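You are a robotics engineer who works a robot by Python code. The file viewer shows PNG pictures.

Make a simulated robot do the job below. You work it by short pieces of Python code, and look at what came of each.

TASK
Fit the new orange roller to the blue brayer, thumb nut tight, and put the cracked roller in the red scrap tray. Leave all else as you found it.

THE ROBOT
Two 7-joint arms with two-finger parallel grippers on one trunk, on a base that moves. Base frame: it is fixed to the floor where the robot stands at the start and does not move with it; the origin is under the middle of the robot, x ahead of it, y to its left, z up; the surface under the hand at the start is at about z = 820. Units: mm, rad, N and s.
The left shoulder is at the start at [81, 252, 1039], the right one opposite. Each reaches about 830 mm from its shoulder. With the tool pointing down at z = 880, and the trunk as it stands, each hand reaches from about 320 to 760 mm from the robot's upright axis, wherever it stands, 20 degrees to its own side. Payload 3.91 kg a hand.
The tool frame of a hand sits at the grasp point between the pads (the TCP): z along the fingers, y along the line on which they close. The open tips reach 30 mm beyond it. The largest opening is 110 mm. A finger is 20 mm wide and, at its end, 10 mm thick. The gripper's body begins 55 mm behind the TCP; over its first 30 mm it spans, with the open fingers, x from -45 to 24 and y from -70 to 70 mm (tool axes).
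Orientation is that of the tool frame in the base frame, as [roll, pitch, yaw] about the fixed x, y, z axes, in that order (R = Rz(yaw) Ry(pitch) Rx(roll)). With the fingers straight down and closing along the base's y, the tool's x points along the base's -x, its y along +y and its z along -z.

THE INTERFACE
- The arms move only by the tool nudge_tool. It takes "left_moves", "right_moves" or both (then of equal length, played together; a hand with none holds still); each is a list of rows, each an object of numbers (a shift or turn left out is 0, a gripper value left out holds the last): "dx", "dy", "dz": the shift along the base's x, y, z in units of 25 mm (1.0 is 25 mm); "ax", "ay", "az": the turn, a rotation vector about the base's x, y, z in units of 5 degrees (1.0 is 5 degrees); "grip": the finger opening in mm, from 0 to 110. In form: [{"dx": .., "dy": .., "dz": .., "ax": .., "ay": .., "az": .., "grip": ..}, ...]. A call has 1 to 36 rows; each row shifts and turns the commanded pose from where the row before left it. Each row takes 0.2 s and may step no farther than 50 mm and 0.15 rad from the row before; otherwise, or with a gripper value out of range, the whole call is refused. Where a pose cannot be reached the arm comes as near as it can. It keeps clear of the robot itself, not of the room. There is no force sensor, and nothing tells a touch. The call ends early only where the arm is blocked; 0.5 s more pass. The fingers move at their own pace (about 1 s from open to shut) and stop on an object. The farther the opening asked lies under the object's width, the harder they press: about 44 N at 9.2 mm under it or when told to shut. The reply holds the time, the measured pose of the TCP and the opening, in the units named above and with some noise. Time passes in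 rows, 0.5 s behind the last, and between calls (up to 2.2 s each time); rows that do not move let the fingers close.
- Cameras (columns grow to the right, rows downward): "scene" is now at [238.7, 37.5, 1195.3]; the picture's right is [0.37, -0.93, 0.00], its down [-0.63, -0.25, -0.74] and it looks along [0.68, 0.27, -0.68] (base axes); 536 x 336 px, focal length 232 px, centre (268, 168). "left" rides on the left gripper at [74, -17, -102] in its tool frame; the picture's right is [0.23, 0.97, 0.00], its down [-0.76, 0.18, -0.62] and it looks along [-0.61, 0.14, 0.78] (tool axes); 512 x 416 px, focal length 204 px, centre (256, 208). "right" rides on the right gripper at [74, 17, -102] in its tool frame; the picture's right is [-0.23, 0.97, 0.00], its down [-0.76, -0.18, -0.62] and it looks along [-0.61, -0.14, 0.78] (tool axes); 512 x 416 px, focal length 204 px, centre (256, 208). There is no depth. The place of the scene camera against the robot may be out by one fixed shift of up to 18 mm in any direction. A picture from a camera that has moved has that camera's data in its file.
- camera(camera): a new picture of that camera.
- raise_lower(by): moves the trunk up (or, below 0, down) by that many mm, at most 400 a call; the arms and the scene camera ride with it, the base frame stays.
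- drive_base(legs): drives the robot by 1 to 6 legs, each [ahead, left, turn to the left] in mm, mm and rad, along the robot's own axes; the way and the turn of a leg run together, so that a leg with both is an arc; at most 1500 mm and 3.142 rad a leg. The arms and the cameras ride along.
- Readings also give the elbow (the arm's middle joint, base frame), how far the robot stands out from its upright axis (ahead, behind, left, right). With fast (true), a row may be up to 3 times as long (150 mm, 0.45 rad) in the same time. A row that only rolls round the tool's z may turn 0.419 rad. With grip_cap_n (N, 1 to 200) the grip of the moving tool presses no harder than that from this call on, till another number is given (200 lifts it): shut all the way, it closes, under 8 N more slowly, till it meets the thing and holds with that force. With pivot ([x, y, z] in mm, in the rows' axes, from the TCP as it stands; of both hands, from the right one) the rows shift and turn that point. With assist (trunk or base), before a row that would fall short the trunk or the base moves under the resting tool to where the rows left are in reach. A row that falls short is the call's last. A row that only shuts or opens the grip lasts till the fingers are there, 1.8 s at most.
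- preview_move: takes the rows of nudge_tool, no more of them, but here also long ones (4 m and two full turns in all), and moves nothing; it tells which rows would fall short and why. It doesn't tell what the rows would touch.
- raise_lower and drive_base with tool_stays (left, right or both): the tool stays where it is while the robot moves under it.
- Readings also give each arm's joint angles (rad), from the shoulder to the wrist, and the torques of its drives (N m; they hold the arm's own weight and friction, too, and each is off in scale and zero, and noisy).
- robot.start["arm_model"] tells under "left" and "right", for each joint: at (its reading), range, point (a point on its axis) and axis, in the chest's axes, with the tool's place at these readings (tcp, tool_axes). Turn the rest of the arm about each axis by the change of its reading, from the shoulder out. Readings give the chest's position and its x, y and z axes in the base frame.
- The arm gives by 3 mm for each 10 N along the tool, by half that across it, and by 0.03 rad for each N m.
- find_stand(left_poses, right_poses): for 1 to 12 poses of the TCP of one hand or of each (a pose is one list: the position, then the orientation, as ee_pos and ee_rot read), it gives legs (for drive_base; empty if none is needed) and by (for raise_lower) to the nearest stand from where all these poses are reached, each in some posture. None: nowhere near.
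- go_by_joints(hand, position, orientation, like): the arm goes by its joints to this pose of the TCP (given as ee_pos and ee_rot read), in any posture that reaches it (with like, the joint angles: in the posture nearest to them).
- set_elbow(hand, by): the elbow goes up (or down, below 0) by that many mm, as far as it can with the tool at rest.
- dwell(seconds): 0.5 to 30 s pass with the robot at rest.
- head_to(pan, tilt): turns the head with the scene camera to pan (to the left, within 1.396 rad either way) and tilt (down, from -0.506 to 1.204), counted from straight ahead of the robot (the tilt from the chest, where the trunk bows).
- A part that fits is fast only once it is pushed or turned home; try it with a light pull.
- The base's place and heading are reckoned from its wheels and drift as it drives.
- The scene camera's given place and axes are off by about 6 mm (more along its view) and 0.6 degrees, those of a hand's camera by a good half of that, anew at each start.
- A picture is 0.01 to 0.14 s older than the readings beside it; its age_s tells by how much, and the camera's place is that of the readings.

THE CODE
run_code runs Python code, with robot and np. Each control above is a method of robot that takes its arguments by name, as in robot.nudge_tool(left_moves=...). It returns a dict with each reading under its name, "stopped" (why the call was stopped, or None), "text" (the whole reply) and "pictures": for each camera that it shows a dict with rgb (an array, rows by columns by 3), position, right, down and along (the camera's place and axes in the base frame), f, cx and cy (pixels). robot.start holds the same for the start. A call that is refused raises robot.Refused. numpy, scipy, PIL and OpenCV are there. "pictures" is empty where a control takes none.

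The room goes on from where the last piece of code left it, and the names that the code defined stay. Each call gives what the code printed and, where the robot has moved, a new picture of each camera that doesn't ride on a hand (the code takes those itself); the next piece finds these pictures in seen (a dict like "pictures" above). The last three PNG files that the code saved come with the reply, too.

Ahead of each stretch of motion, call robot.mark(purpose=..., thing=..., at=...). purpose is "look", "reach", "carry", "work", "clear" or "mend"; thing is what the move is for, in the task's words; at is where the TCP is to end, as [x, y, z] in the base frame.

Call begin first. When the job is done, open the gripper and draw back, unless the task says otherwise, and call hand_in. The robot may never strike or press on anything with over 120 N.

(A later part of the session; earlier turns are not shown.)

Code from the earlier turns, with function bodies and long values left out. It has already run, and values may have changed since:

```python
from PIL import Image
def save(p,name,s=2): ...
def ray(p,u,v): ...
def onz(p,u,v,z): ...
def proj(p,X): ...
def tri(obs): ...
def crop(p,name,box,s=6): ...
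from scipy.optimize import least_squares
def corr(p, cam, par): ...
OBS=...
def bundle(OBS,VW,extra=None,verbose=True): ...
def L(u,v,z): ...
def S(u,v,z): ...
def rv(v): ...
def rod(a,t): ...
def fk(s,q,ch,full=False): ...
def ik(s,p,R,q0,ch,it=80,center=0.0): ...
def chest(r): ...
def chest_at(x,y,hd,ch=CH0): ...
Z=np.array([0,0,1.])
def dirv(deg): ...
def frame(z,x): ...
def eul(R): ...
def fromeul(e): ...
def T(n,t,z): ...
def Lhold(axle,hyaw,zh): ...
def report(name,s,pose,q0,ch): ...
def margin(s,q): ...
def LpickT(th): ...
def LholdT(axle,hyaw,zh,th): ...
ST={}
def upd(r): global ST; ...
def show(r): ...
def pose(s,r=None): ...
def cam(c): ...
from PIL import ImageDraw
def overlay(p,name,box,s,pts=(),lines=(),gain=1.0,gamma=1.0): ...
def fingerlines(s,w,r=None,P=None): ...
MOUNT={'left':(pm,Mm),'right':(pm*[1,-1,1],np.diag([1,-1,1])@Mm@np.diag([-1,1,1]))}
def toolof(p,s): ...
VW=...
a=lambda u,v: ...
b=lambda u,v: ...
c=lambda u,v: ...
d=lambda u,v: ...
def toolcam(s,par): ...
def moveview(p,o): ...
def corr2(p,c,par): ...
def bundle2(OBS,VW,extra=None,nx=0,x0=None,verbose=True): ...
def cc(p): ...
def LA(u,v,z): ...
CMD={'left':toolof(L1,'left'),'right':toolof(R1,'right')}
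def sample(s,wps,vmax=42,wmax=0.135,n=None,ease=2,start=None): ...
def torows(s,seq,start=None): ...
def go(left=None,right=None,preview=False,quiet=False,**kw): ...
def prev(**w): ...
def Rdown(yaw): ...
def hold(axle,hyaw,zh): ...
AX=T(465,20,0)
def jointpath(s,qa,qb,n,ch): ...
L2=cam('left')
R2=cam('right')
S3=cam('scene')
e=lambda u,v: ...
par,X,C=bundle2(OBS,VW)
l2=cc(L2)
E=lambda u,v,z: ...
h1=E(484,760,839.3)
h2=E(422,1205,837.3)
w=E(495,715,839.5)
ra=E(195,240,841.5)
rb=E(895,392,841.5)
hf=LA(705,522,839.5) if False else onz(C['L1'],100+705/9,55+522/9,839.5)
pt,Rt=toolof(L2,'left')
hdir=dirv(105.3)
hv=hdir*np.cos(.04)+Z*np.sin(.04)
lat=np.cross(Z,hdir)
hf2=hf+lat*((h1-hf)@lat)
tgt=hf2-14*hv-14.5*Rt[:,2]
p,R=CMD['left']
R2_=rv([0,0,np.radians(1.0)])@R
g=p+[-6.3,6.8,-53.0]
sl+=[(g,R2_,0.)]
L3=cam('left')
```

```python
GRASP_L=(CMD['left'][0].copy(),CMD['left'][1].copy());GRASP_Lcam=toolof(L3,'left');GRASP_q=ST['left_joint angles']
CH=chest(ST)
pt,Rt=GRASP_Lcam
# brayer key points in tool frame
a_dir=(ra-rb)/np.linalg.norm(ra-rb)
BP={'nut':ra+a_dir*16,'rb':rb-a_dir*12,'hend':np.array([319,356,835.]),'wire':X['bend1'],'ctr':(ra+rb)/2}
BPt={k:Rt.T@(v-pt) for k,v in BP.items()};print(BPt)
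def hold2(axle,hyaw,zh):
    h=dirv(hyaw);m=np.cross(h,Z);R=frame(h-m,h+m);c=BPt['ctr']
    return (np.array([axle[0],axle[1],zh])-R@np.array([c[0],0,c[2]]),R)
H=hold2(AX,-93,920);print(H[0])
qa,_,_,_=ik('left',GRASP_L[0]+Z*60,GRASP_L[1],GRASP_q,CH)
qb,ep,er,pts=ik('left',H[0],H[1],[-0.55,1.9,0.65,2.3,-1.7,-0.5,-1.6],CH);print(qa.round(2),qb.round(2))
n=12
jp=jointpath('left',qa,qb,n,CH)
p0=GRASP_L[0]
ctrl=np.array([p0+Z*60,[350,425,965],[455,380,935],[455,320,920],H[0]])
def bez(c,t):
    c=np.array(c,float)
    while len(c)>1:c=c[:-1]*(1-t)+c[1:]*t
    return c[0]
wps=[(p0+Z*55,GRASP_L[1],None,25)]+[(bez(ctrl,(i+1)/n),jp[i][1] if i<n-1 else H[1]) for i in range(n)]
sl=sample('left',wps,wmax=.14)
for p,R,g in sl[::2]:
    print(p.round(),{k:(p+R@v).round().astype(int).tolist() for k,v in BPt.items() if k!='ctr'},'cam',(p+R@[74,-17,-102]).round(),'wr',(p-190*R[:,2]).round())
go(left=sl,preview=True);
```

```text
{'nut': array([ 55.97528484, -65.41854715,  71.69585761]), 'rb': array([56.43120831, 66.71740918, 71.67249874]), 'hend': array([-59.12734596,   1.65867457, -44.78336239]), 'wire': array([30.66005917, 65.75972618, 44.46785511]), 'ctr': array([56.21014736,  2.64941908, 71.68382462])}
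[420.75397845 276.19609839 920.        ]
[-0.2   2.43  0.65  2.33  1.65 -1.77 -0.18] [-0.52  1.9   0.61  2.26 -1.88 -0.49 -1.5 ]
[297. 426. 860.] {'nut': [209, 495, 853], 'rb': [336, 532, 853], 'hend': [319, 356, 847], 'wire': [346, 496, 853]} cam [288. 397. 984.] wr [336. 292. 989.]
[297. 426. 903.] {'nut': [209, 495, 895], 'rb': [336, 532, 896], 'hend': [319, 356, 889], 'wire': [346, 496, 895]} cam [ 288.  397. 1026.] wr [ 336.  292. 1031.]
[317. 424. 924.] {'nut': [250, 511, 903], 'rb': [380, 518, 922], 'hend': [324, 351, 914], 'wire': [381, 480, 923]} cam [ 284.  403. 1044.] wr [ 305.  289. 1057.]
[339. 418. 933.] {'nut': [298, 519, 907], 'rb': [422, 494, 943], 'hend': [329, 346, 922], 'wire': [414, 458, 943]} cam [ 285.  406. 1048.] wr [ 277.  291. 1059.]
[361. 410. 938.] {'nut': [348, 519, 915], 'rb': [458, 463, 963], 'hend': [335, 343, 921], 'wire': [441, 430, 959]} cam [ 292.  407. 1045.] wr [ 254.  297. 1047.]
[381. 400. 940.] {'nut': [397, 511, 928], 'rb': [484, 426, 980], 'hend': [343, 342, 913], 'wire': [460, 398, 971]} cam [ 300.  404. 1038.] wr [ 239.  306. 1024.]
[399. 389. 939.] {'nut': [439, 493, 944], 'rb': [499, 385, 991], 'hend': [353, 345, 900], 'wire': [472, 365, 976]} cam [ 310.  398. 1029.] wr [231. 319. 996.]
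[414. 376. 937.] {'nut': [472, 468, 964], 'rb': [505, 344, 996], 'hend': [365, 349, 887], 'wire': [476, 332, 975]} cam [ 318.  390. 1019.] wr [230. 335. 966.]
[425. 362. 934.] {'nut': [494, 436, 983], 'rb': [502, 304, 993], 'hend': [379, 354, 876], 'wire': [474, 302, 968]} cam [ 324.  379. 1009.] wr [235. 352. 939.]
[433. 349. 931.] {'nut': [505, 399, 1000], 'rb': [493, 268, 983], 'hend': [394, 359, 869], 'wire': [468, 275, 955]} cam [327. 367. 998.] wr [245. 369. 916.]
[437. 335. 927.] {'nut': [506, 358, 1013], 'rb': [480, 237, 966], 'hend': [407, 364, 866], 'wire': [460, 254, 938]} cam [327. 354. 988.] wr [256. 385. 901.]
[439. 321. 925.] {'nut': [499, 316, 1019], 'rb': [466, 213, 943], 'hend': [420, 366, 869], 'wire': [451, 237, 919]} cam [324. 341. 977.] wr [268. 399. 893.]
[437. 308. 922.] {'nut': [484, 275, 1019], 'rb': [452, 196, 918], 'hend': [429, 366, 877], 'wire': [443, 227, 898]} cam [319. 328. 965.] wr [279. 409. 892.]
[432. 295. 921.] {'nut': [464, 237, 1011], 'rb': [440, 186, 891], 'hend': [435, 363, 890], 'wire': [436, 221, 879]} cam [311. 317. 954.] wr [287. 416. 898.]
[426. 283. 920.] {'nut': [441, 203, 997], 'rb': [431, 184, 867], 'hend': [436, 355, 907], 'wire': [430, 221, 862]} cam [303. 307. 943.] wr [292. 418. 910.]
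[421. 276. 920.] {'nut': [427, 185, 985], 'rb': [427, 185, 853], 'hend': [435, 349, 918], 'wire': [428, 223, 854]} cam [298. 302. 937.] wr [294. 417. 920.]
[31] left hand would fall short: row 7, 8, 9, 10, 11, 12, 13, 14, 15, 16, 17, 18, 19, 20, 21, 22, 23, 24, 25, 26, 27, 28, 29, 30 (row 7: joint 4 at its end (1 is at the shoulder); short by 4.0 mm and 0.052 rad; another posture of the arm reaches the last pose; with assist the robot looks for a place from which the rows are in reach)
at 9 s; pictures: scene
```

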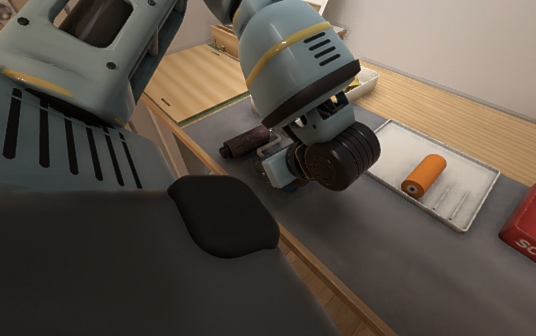

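```python
w0=p0+Z*55-190*GRASP_L[1][:,2];w1=H[0]-190*H[1][:,2]
wc=np.array([w0,[345,320,1055],[325,400,930],w1])
Rs=[jp[i][1] if i<n-1 else H[1] for i in range(n)]
wps=[(p0+Z*55,GRASP_L[1],None,25)]+[(bez(wc,(i+1)/n)+190*Rs[i][:,2],Rs[i]) for i in range(n)]
sl=sample('left',wps,wmax=.14)
for p,R,g in sl[::2]:
    print(p.round(),{k:(p+R@v).round().astype(int).tolist() for k,v in BPt.items() if k!='ctr'},'cam',(p+R@[74,-17,-102]).round(),'wr',(p-190*R[:,2]).round())
go(left=sl,preview=True);
```

```text
[297. 426. 863.] {'nut': [209, 495, 856], 'rb': [336, 532, 856], 'hend': [319, 356, 850], 'wire': [346, 496, 855]} cam [288. 397. 986.] wr [336. 292. 991.]
[297. 426. 903.] {'nut': [209, 495, 896], 'rb': [336, 532, 896], 'hend': [319, 356, 889], 'wire': [346, 496, 895]} cam [ 288.  397. 1026.] wr [ 336.  292. 1031.]
[351. 434. 901.] {'nut': [283, 521, 880], 'rb': [414, 528, 899], 'hend': [357, 361, 891], 'wire': [414, 491, 900]} cam [ 317.  413. 1021.] wr [ 338.  300. 1034.]
[401. 437. 906.] {'nut': [359, 538, 879], 'rb': [484, 513, 915], 'hend': [391, 365, 895], 'wire': [476, 477, 915]} cam [ 347.  425. 1020.] wr [ 338.  310. 1032.]
[444. 435. 917.] {'nut': [432, 543, 893], 'rb': [541, 487, 941], 'hend': [419, 367, 899], 'wire': [524, 454, 938]} cam [ 375.  431. 1023.] wr [ 338.  321. 1025.]
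[478. 426. 931.] {'nut': [494, 536, 919], 'rb': [581, 452, 971], 'hend': [441, 368, 904], 'wire': [558, 424, 962]} cam [ 398.  430. 1030.] wr [ 336.  332. 1016.]
[502. 413. 948.] {'nut': [542, 518, 953], 'rb': [602, 410, 1000], 'hend': [456, 369, 909], 'wire': [575, 389, 985]} cam [ 413.  423. 1038.] wr [ 334.  344. 1004.]
[515. 396. 962.] {'nut': [573, 488, 989], 'rb': [606, 365, 1022], 'hend': [467, 369, 913], 'wire': [577, 353, 1001]} cam [ 419.  410. 1045.] wr [332. 355. 991.]
[516. 377. 974.] {'nut': [585, 451, 1023], 'rb': [592, 319, 1033], 'hend': [470, 369, 916], 'wire': [565, 317, 1008]} cam [ 414.  394. 1049.] wr [326. 366. 979.]
[512. 357. 979.] {'nut': [584, 407, 1049], 'rb': [572, 277, 1032], 'hend': [473, 368, 917], 'wire': [547, 284, 1004]} cam [ 406.  375. 1047.] wr [324. 377. 965.]
[500. 337. 980.] {'nut': [569, 360, 1065], 'rb': [543, 240, 1018], 'hend': [470, 366, 918], 'wire': [523, 256, 991]} cam [ 390.  356. 1040.] wr [319. 387. 953.]
[484. 319. 975.] {'nut': [544, 314, 1069], 'rb': [512, 211, 993], 'hend': [465, 364, 919], 'wire': [497, 235, 969]} cam [ 370.  338. 1027.] wr [314. 396. 943.]
[466. 302. 964.] {'nut': [513, 270, 1060], 'rb': [482, 190, 959], 'hend': [458, 361, 919], 'wire': [472, 221, 940]} cam [ 348.  323. 1007.] wr [308. 404. 934.]
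[448. 289. 949.] {'nut': [479, 231, 1039], 'rb': [456, 180, 919], 'hend': [450, 357, 918], 'wire': [451, 215, 907]} cam [327. 311. 982.] wr [303. 410. 926.]
[431. 280. 931.] {'nut': [446, 200, 1008], 'rb': [436, 181, 878], 'hend': [441, 352, 918], 'wire': [435, 218, 874]} cam [308. 304. 954.] wr [297. 415. 922.]
[421. 276. 920.] {'nut': [427, 185, 985], 'rb': [427, 185, 853], 'hend': [435, 349, 918], 'wire': [428, 223, 854]} cam [298. 302. 937.] wr [294. 417. 920.]
[31] every row is in reach
at 9 s; pictures: scene
```

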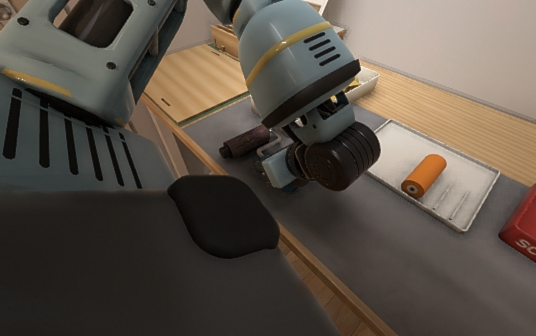

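```python
w0=p0+Z*85-190*GRASP_L[1][:,2]
wc=np.array([w0,[338,320,1105],[320,400,930],w1])
wps=[(p0+Z*85,GRASP_L[1],None,28)]+[(bez(wc,(i+1)/n)+190*Rs[i][:,2],Rs[i]) for i in range(n)]
sl=sample('left',wps,wmax=.14)
for p,R,g in sl[2::2]:
    print(p.round(),{k:(p+R@v).round().astype(int).tolist() for k,v in BPt.items() if k in('nut','rb')})
r=go(left=sl,preview=True)
CARRY=[(p.copy(),R.copy()) for p,R,g in sl]
if 'every row' in r['text']:
    robot.mark(purpose='carry',thing='blue brayer',at=H[0].tolist())
    go(left=sl)
    robot.mark(purpose='look',thing='thumb nut',at=H[0].tolist())
    upd(robot.head_to(pan=0.3,tilt=0.8))
    L4=cam('left');R4=cam('right');S4=cam('scene');save(L4,'left.png');save(R4,'right.png');save(S4,'scene.png',3)
```

```text
[297. 426. 923.] {'nut': [209, 495, 916], 'rb': [336, 532, 916]}
[322. 431. 934.] {'nut': [245, 510, 918], 'rb': [375, 530, 929]}
[377. 437. 937.] {'nut': [324, 532, 913], 'rb': [452, 521, 942]}
[423. 436. 946.] {'nut': [398, 542, 920], 'rb': [515, 499, 964]}
[460. 431. 957.] {'nut': [464, 541, 939], 'rb': [562, 468, 990]}
[488. 420. 970.] {'nut': [518, 528, 967], 'rb': [590, 429, 1017]}
[505. 404. 981.] {'nut': [556, 503, 998], 'rb': [601, 386, 1038]}
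[511. 386. 990.] {'nut': [576, 469, 1029], 'rb': [595, 340, 1050]}
[511. 367. 994.] {'nut': [583, 428, 1054], 'rb': [579, 296, 1050]}
[502. 346. 993.] {'nut': [574, 383, 1071], 'rb': [553, 256, 1039]}
[489. 327. 986.] {'nut': [554, 336, 1077], 'rb': [523, 223, 1015]}
[472. 310. 975.] {'nut': [526, 290, 1071], 'rb': [493, 199, 982]}
[455. 295. 959.] {'nut': [494, 249, 1053], 'rb': [466, 184, 942]}
[438. 284. 941.] {'nut': [461, 214, 1025], 'rb': [444, 179, 899]}
[424. 277. 924.] {'nut': [433, 190, 993], 'rb': [429, 183, 861]}
[32] every row is in reach
t 15.5 stopped None
left [420.3, 276.2, 921.6] [-1.571, 0.001, -2.407] grip 23.4 q [-0.25, 2.264, 0.14, 2.26, -1.614, -0.901, -1.634] tq [12.25, 5.06, 6.41, -1.55, -0.15, -1.52, 0.12] elb [153.2, 547.1, 1164.0]
right [443.4, 117.5, 1067.3] [-3.141, -0.002, 2.359] grip 56.0 q [2.552, 0.12, -1.407, 1.463, 1.953, -1.808, 2.407] tq [18.06, 2.15, 6.22, -4.06, 0.37, -0.36, -0.06] elb [432.8, -179.7, 1173.2]
base [2.3, 2.3, 0.199] chest [64.1, 12.5, 1053.1] [0.8173, 0.1662, -0.5517] out [518.0, 315.0, 586.0, 327.0]
["left joints allow a turn about the tool's z of: [1.396, -4.538]"]
left err [-0.5  0.   1.6] [ 0.05 -0.03  0.09] grip 23.4
at 17 s; pictures: scene, left.png, right.png, scene.png
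```

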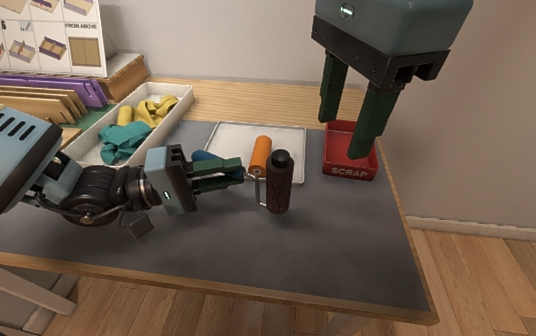

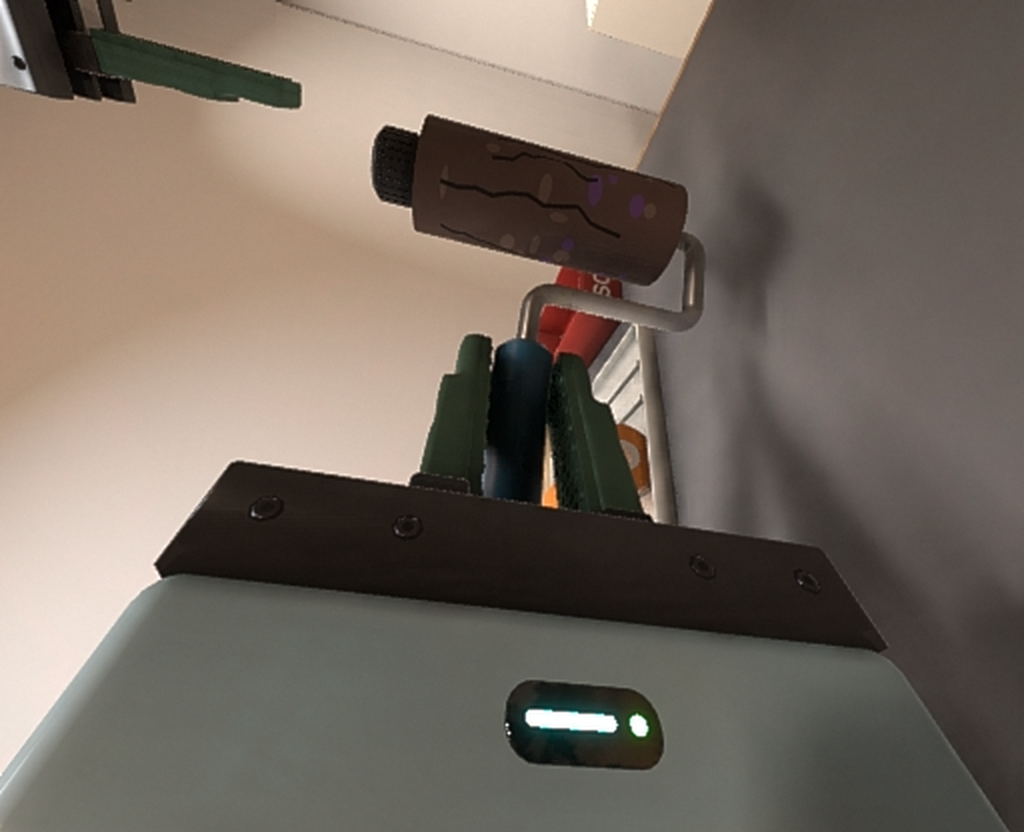

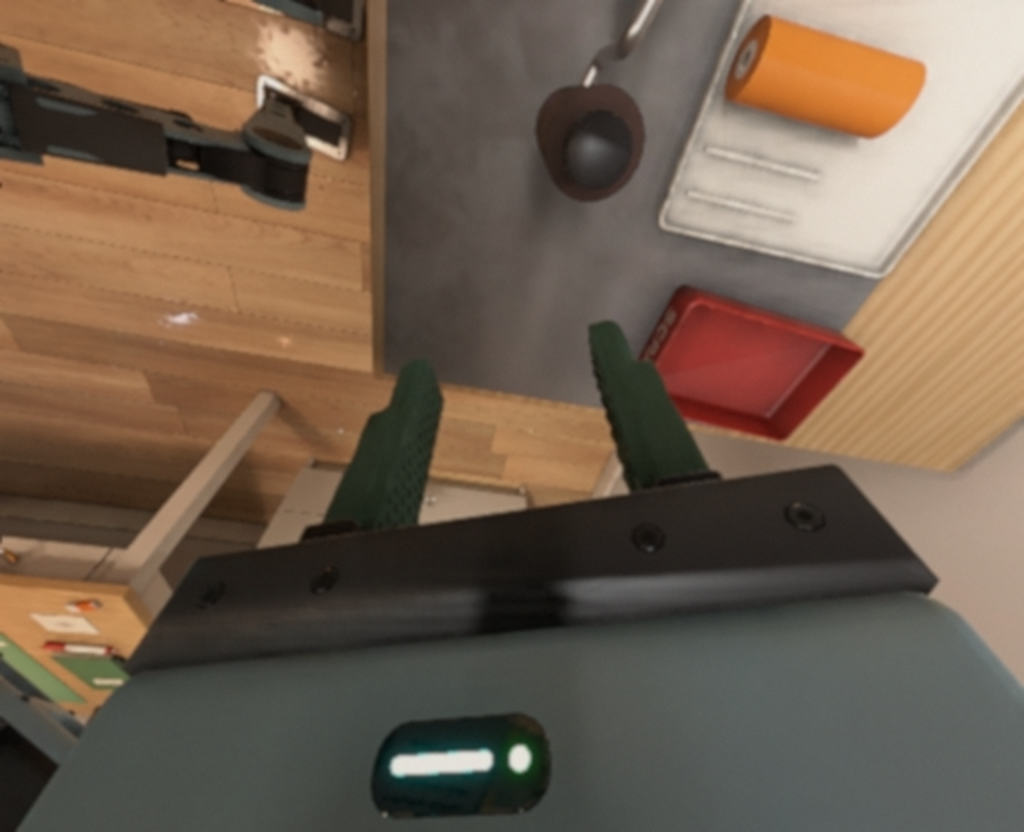

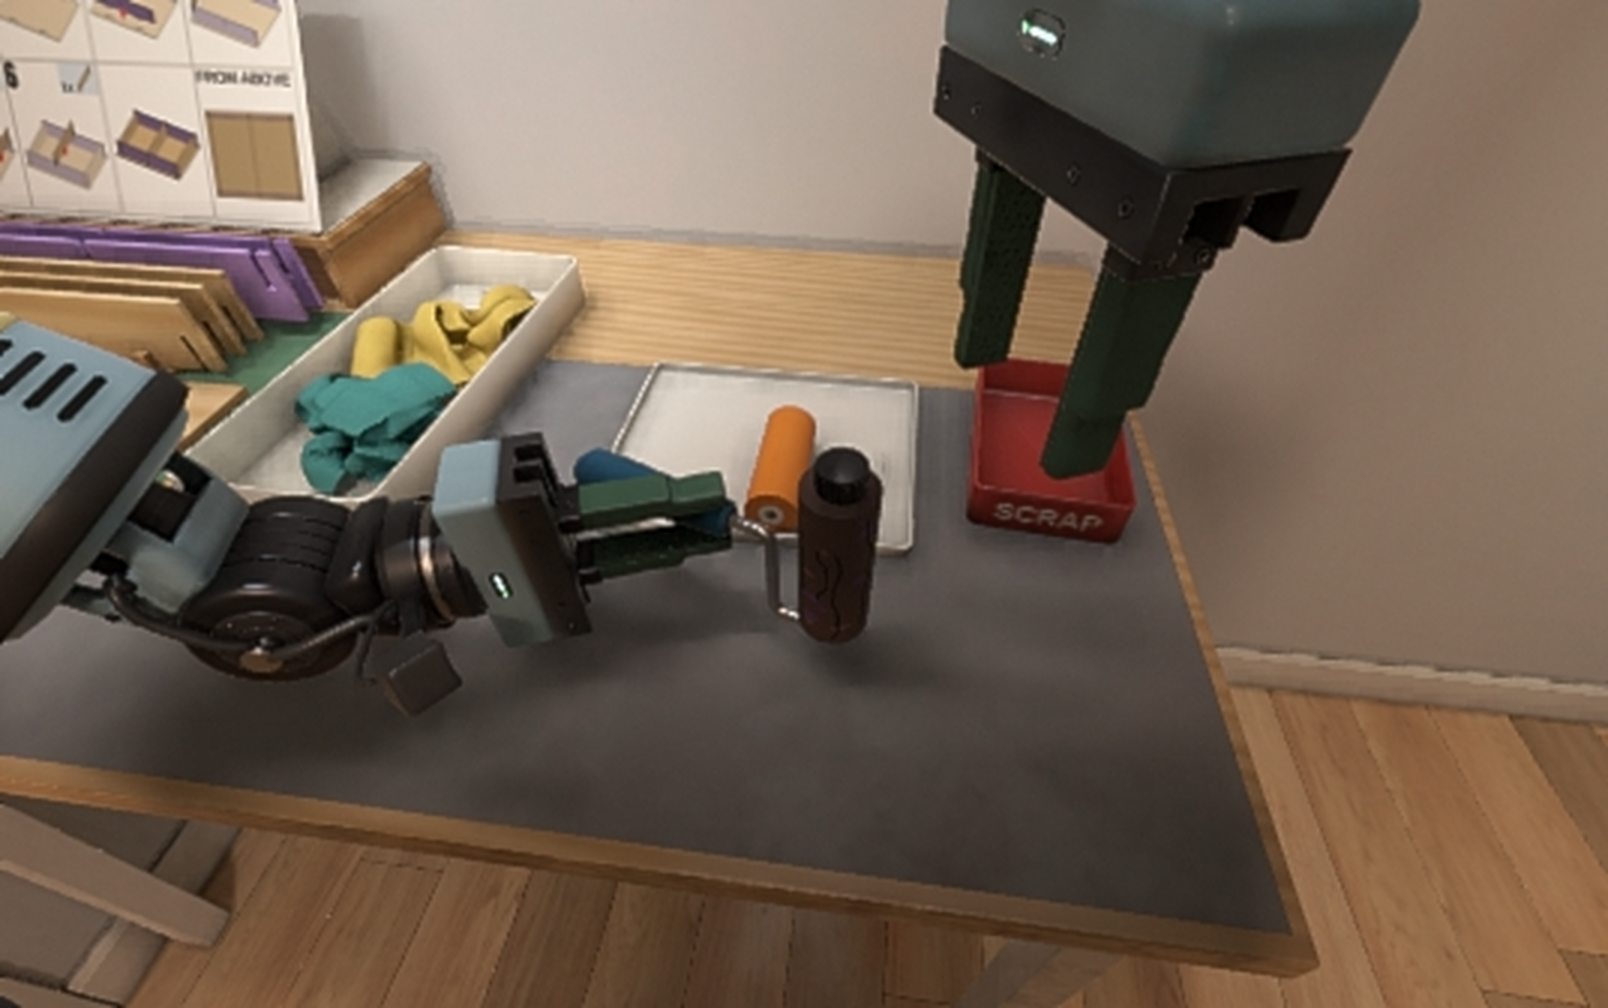

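```python
overlay(L4,'a.png',(170,40,370,200),7,gamma=.7)
overlay(R4,'b.png',(250,0,350,115),9,gamma=.6)
overlay(S4,'c.png',(230,135,310,225),11,gamma=.6)
print(toolof(L4,'left')[0],toolof(R4,'right')[0],ST['left_ee_pos'],ST['right_ee_pos'])
```

```text
[421.22577231 275.79685534 921.20644296] [ 444.31164521  116.36099489 1069.35595396] [420.3, 276.3, 922.0] [443.3, 117.5, 1067.6]
at 17 s; pictures: a.png, b.png, c.png
```

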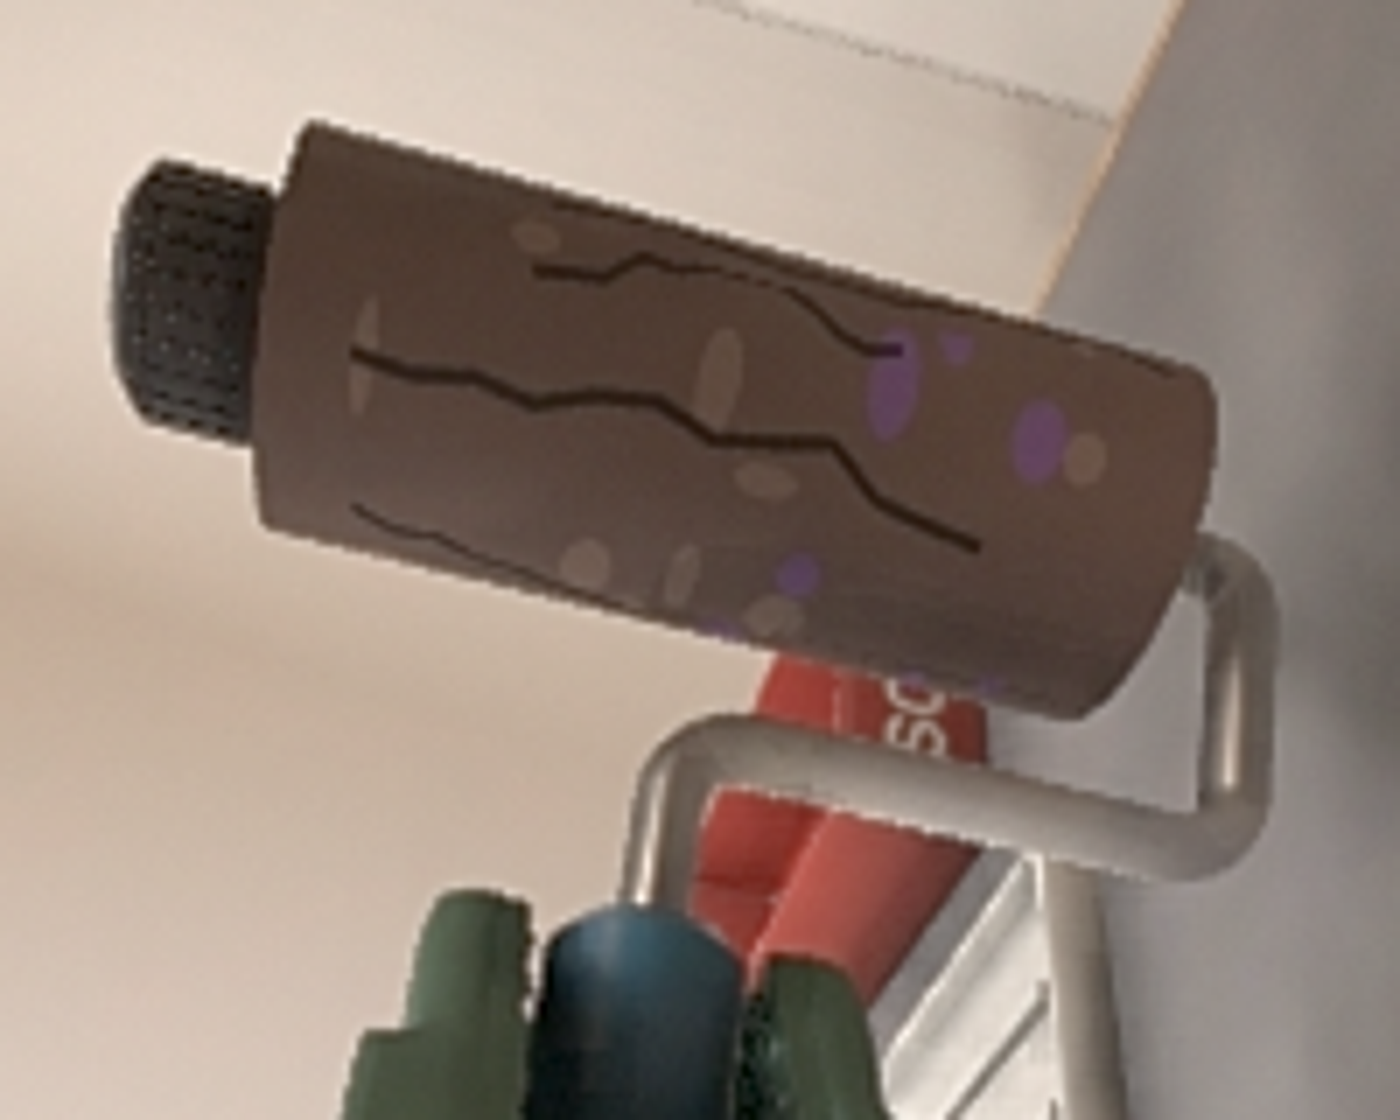

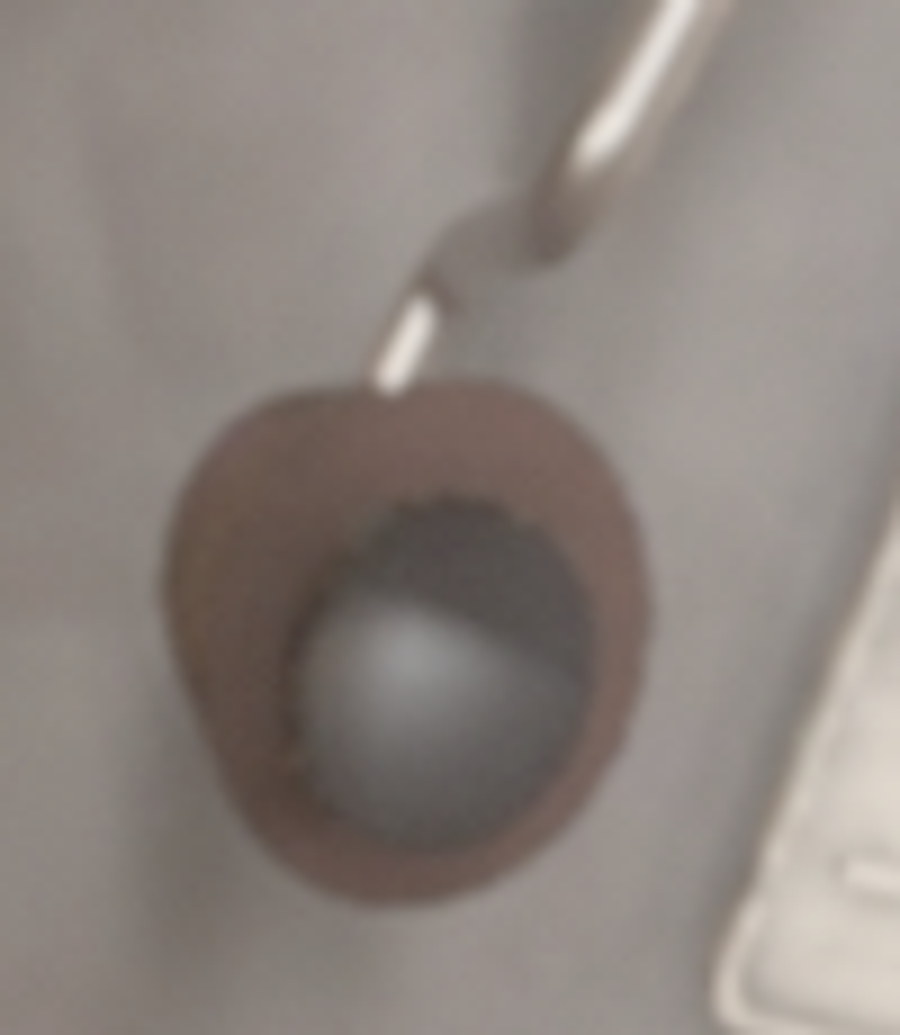

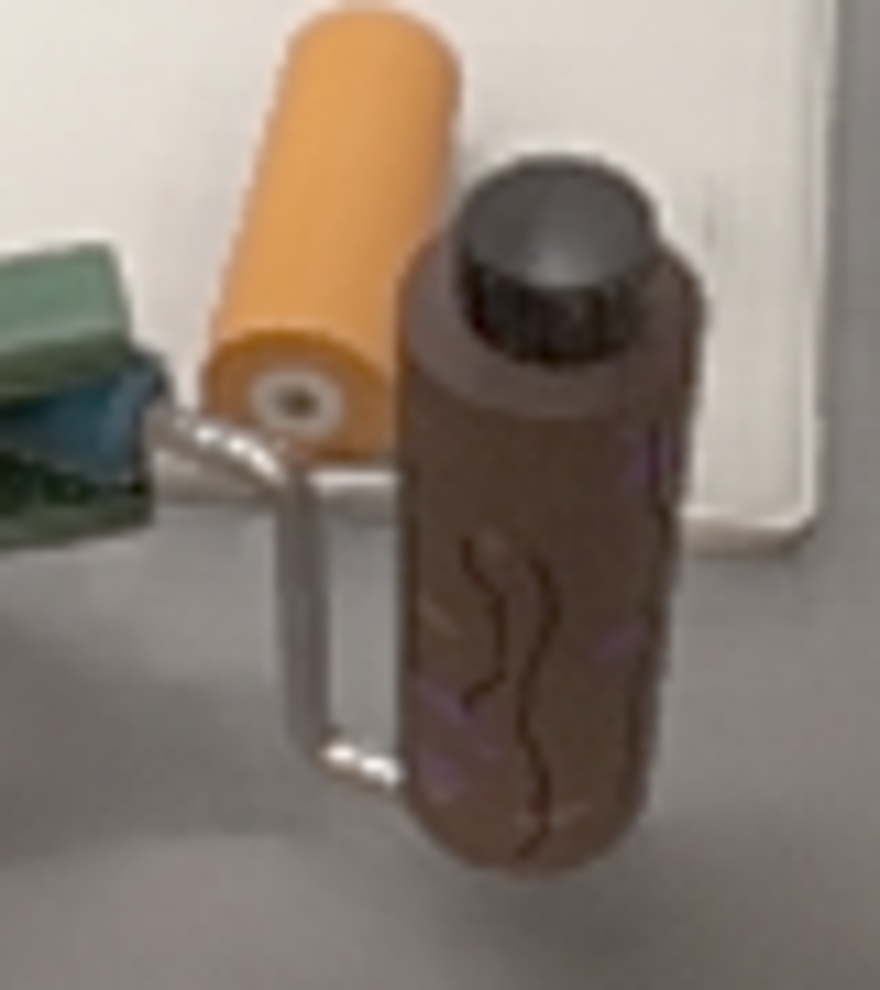

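```python
import cv2
from scipy.ndimage import map_coordinates, gaussian_filter
from scipy.spatial import ConvexHull
def projN(p,Xs):
    d=Xs-p['position'];zc=d@p['along'];return np.c_[p['cx']+p['f']*(d@p['right'])/zc,p['cy']+p['f']*(d@p['down'])/zc]
ANG=np.linspace(0,2*np.pi,72,endpoint=False)
def circ(c,d,r):
    e1=np.cross(d,[0.3,0.9,0.1]) if abs(d@[0.3,0.9,0.1])<.8 else np.cross(d,[1,0,0]);e1/=np.linalg.norm(e1);e2=np.cross(d,e1)
    return c+r*(np.outer(np.cos(ANG),e1)+np.outer(np.sin(ANG),e2))
def hull(p,c,d,prof):
    pts=projN(p,np.concatenate([circ(c+d*h,d,r) for h,r in prof]));return ConvexHull(pts)
def hdist(hl,pts): return (pts@hl.equations[:,:2].T+hl.equations[:,2]).max(1)
def hsample(hl,step=1.5):
    v=hl.points[hl.vertices];v=np.r_[v,v[:1]];seg=np.diff(v,axis=0);ln=np.linalg.norm(seg,axis=1);k=np.r_[0,np.cumsum(ln)]
    t=np.arange(0,k[-1],step);i=np.searchsorted(k,t,side='right')-1
    pt=v[i]+seg[i]*((t-k[i])/ln[i])[:,None];nr=np.c_[seg[i,1],-seg[i,0]]/ln[i,None];return pt,nr
def findedges(p,pt,nr,w,thr=6):
    im=gaussian_filter(p['rgb'].astype(float),(0.5,0.5,0));s=np.arange(-w-.5,w+.51,0.25);out=[]
    for a,n_ in zip(pt,nr):
        xy=a+np.outer(s,n_)-0.5
        if xy.min()<0 or xy[:,0].max()>im.shape[1]-1 or xy[:,1].max()>im.shape[0]-1: continue
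        v=np.stack([map_coordinates(im[...,c],[xy[:,1],xy[:,0]],order=1) for c in range(3)],1)
        g=np.linalg.norm(v[4:]-v[:-4],axis=1);ss=s[2:-2];j=np.argmax(g*(1-0.3*(ss/w)**2))
        if g[j]<thr or j==0 or j==len(g)-1: continue
        m=(np.abs(ss-ss[j])<=1.0);ww=np.clip(g[m]-0.5*g[j],0,None);out.append(a+n_*(ww@ss[m]/ww.sum()))
    return np.array(out).reshape(-1,2)
def fitsil(views,model,x0,sig,ws=(5,3,2),mask=None,offs=None,verbose=True):
    # model(x)-> list of (c,d,prof); views: corrected pictures; offs: prior (mm) of per view shift
    x0=np.array(x0,float);nv=len(views);offs=np.array(offs if offs is not None else [1e-3]*nv)
    x=np.r_[x0,np.zeros(3*nv)];n0=len(x0)
    def vs(x): return [dict(p,position=p['position']+x[n0+3*i:n0+3*i+3]) for i,p in enumerate(views)]
    for w in ws:
        E=[];B=model(x[:n0])
        for i,p in enumerate(vs(x)):
            hs=[hull(p,*b) for b in B]
            for j,hl in enumerate(hs):
                pt,nr=hsample(hl);ok=np.ones(len(pt),bool)
                for k,h2 in enumerate(hs):
                    if k!=j:
                        dd=hdist(h2,pt)
                        if np.linalg.norm(B[k][0]+B[k][1]*np.mean([a for a,_ in B[k][2]])-p['position'])<np.linalg.norm(B[j][0]+B[j][1]*np.mean([a for a,_ in B[j][2]])-p['position']) or p.get('cam')=='left': ok&=dd>1.5
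                        else: ok&=dd>1.0
                if mask: ok&=mask(i,j,pt)
                E.append((i,j,findedges(p,pt[ok],nr[ok],w)))
        def f(x):
            B=model(x[:n0]);V=vs(x)
            return np.concatenate([(x[:n0]-x0)/sig,x[n0:]/np.repeat(offs,3)]+[hdist(hull(V[i],*B[j]),e)/1.0 for i,j,e in E if len(e)])
        s=least_squares(f,x,loss='soft_l1',f_scale=0.5,x_scale=np.r_[np.minimum(sig,np.where(np.array(sig)<0.3,0.01,1)),np.repeat(np.minimum(offs,1),3)],max_nfev=25);x=s.x
    B=model(x[:n0]);V=vs(x)
    if verbose:
        print('fit',x[:n0].round(4),'offs',x[n0:].round(1))
        print([(i,j,len(e),np.median(np.abs(hdist(hull(V[i],*B[j]),e))).round(2)) for i,j,e in E if len(e)])
    return x[:n0],V,E,B
def drawfit(V,E,B,name,s=5,pad=15,gamma=.7):
    ims=[]
    for i,p in enumerate(V):
        hs=[hull(p,*b) for b in B];al=np.concatenate([h.points for h in hs])
        box=np.r_[np.clip(al.min(0)-pad,0,None),np.minimum(al.max(0)+pad,p['rgb'].shape[1::-1])].astype(int)
        im=overlay(p,None,tuple(box),s,gamma=gamma);d=ImageDraw.Draw(im)
        for h in hs:
            v=(h.points[np.r_[h.vertices,h.vertices[0]]]-box[:2])*s;d.line([tuple(a) for a in v],fill=(0,255,0))
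        for ii,j,e in E:
            if ii==i:
                for a in (e-box[:2])*s:d.ellipse([a[0]-1,a[1]-1,a[0]+1,a[1]+1],fill=(255,0,0))
        ims.append(im)
    W=Image.new('RGB',(sum(i.width for i in ims),max(i.height for i in ims)));x=0
    for i in ims:W.paste(i,(x,0));x+=i.width
    W.save(name)
l4,r4,s4=cc(L4),cc(R4),cc(S4)
nt,res=tri([(l4,170+135/7,40+288/7),(r4,250+440/9,680/9),(s4,230+555/11,135+222/11)]);print(nt,res)
def tilt(a,b): v=np.array([a,b,1.]);return v/np.linalg.norm(v)
def mRN(x):
    c=x[:3];d=tilt(x[3],x[4]);return [(c,d,[(0,x[5]),(-x[6],x[5])]),(c,d,[(0,x[7]),(x[8]-2,x[7]),(x[8],x[7]-2)])]
x,V,E_,B=fitsil([l4,r4,s4],mRN,np.r_[nt-[0,0,16],0,0,20,104,13,16],np.array([10,10,10,.1,.1,2,5,2,3]),offs=[1.5,1.5,3],ws=(6,4,2,2))
drawfit(V,E_,B,'a.png')
```

```text
[439.62437441 184.68635177 986.53809029] [array([ 1.7, -1.6]), array([ 0.2, -0.5]), array([-0.4, -1.1])]
fit [441.0746 185.453  970.3548   0.0011  -0.011   20.2426 100.9957  12.9023  16.9837] offs [-0.1 -0.8 -0.1  0.3  0.6 -0.3 -1.   0.3  3.2]
[(0, 0, 215, np.float64(0.12)), (0, 1, 48, np.float64(0.52)), (1, 0, 121, np.float64(0.09)), (2, 0, 88, np.float64(0.09)), (2, 1, 16, np.float64(0.09))]
at 17 s; pictures: a.png
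```

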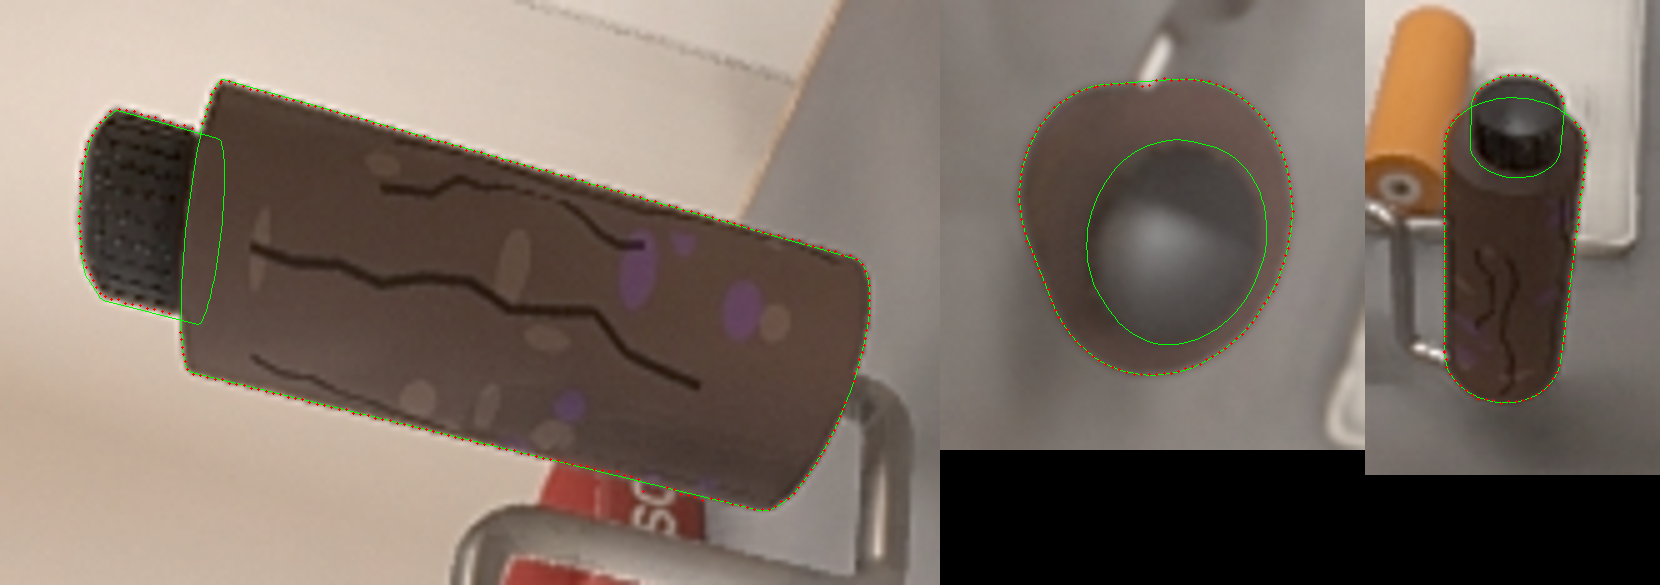

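```python
AXD=tilt(0.001,-0.010)
def Rax(yaw,d=None):
    d=AXD if d is None else d;return frame(-d,dirv(yaw))
nutc=np.array([440.6,185.2,970.5])
offR=toolof(R4,'right')[0]-CMD['right'][0];print(offR)
tg=nutc+AXD*(25.5+17+6)-offR
robot.mark(purpose='reach',thing='thumb nut',at=tg.tolist())
YAW=110
sr=sample('right',[(tg+[0,-15,22],Rax(115),48,30),(tg,Rax(YAW),44,18)])
go(right=sr)
L5=cam('left');R5=cam('right');S5=cam('scene')
overlay(L5,'a.png',(90,20,290,160),6,gamma=.7,lines=fingerlines('right',44,P=toolof(R5,'right')))
overlay(R5,'b.png',(180,110,350,270),6,gamma=.6)
print(toolof(L5,'left')[0],toolof(R5,'right')[0])
```

```text
[ 1.21164521 -1.13900511  1.75595396]
t 18.6 stopped None
left [420.3, 276.4, 922.0] [-1.57, 0.001, -2.406] grip 23.4 q [-0.23, 2.262, 0.136, 2.265, -1.614, -0.895, -1.627] tq [11.86, 6.15, 5.96, -1.49, -0.11, -1.44, 0.17] elb [149.0, 546.2, 1162.6]
right [440.4, 183.7, 1019.3] [3.14, -0.013, 1.921] grip 44.2 q [2.538, -0.054, -1.522, 1.309, 1.934, -1.677, 2.817] tq [18.04, 3.14, 6.16, -3.87, 0.25, -0.24, -0.03] elb [420.6, -122.4, 1160.0]
base [2.3, 2.3, 0.199] chest [63.2, 13.0, 1048.0] [0.8155, 0.1658, -0.5545] out [528.0, 316.0, 587.0, 310.0]
["right joints allow a turn about the tool's z of: [0.175, -5.76]"]
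right err [ 1.  -2.2  2.1] [0.16 0.11 0.06] grip 44.2
[421.22710728 275.79738319 921.21532892] [ 441.93155387  184.31702901 1018.84785362]
at 19 s; pictures: scene, a.png, b.png
```

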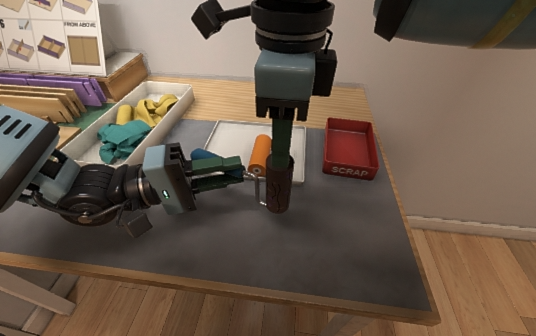

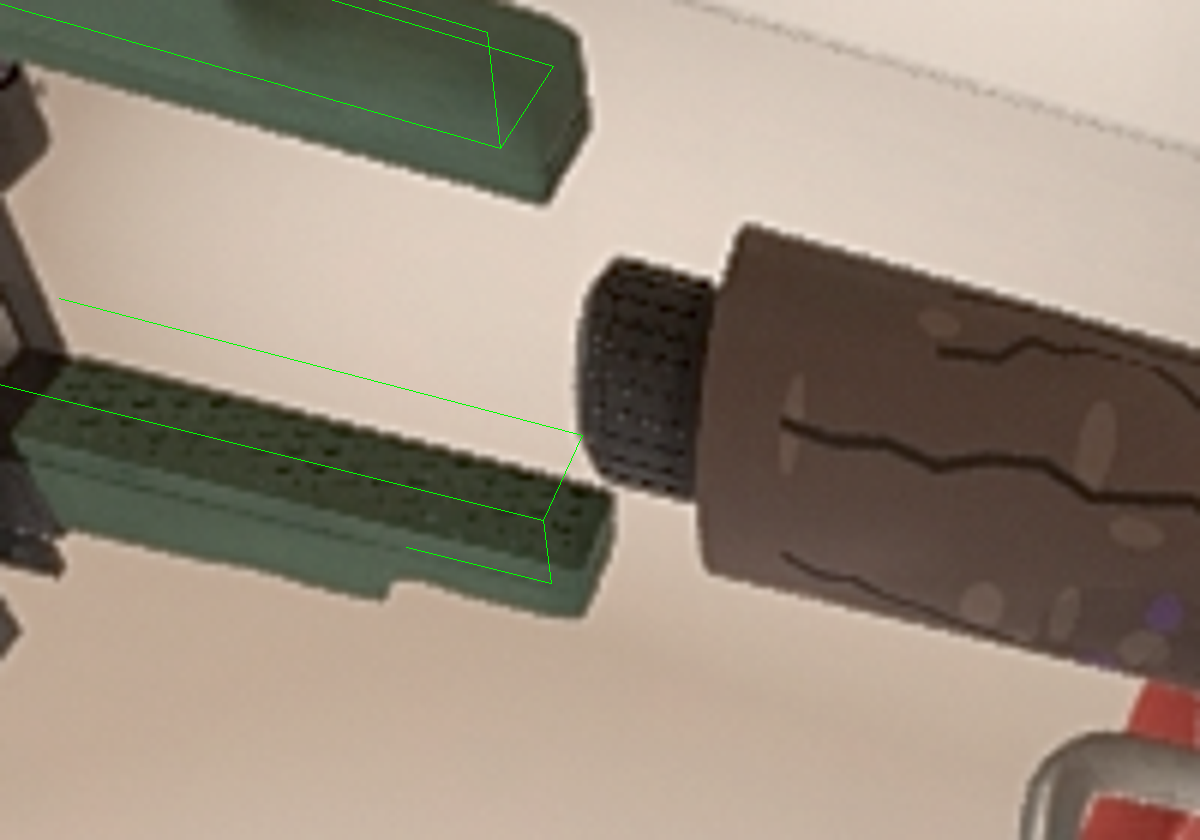

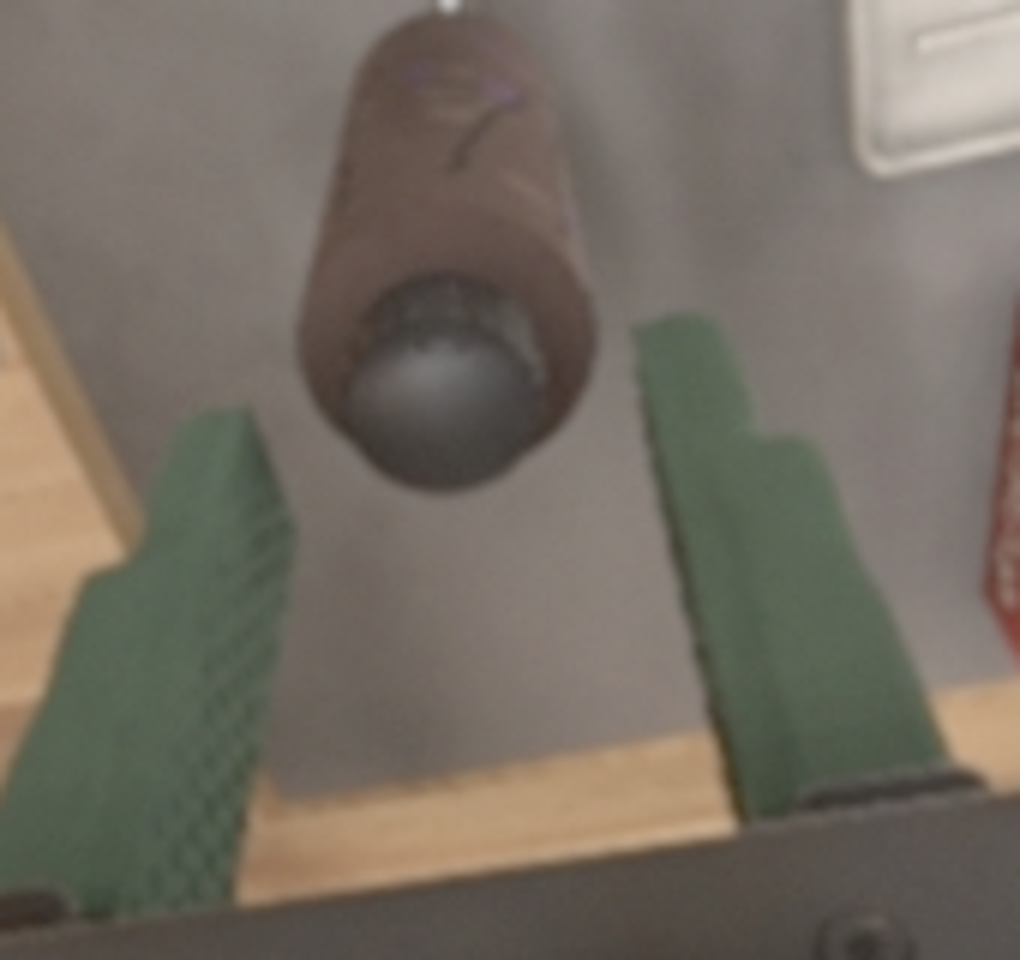

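```python
def fingerlines(s,w,r=None,P=None,tz=25.8,tw=9.2):
    p,R=P or pose(s,r);out=[]
    for sg in(-1,1):
        out.append([p+R@np.array(v) for v in [(tw,sg*w/2,-40),(tw,sg*w/2,tz),(-tw,sg*w/2,tz),(-tw,sg*w/2,-40)]])
    return out
l5,r5=cc(L5),cc(R5)
def mRN2(x):
    c=x[:3];d=tilt(x[3],x[4]);cn=c+np.r_[x[5],x[6],0]
    return [(c,d,[(0,20),(-100,20)]),(cn,d,[(1,x[7]),(x[8]-2.5,x[7]),(x[8],x[7]-2.5)])]
sg=np.array([10,10,10,.1,.1,1,1,.5,2])
x0=np.r_[441,185.4,970.3,0,-.01,0,0,12.8,17]
xl,V,E_,B=fitsil([l5],mRN2,x0,sg,ws=(3,2))
xr,V2,E2,B2=fitsil([r5],mRN2,x0,sg,ws=(4,2,2))
drawfit(V2,E2,B2,'c.png')
pr,Rr=toolof(R5,'right')
for x in(xl,xr):print('nut in right tool',Rr.T@(x[:3]+[x[5],x[6],0]+tilt(x[3],x[4])*9-pr),Rr.T@tilt(x[3],x[4]))
overlay(l5,'a.png',(90,20,290,160),6,gamma=.7,lines=fingerlines('right',44.2,P=(pr,Rr)))
overlay(r5,'b.png',(180,110,350,270),6,gamma=.6,lines=fingerlines('right',44.2,P=(pr,Rr)))
```

```text
fit [439.6142 187.6772 970.2181   0.0019  -0.0084  -0.3043  -0.544   12.7231  16.9665] offs [ 0. -0.  0.]
[(0, 0, 214, np.float64(0.1)), (0, 1, 49, np.float64(0.13))]
fit [440.6889 184.9982 971.0215  -0.0007  -0.0078  -0.2319  -0.2323  12.8114  17.4962] offs [ 0.  0. -0.]
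[(0, 0, 95, np.float64(0.11)), (0, 1, 18, np.float64(0.1))]
nut in right tool [ 2.97570096 -1.63985933 39.66477085] [ 0.00368667  0.00203166 -0.99999114]
nut in right tool [ 0.38313959 -1.38309064 38.83017212] [ 0.00518646 -0.00019398 -0.99998653]
at 19 s; pictures: c.png, a.png, b.png
```

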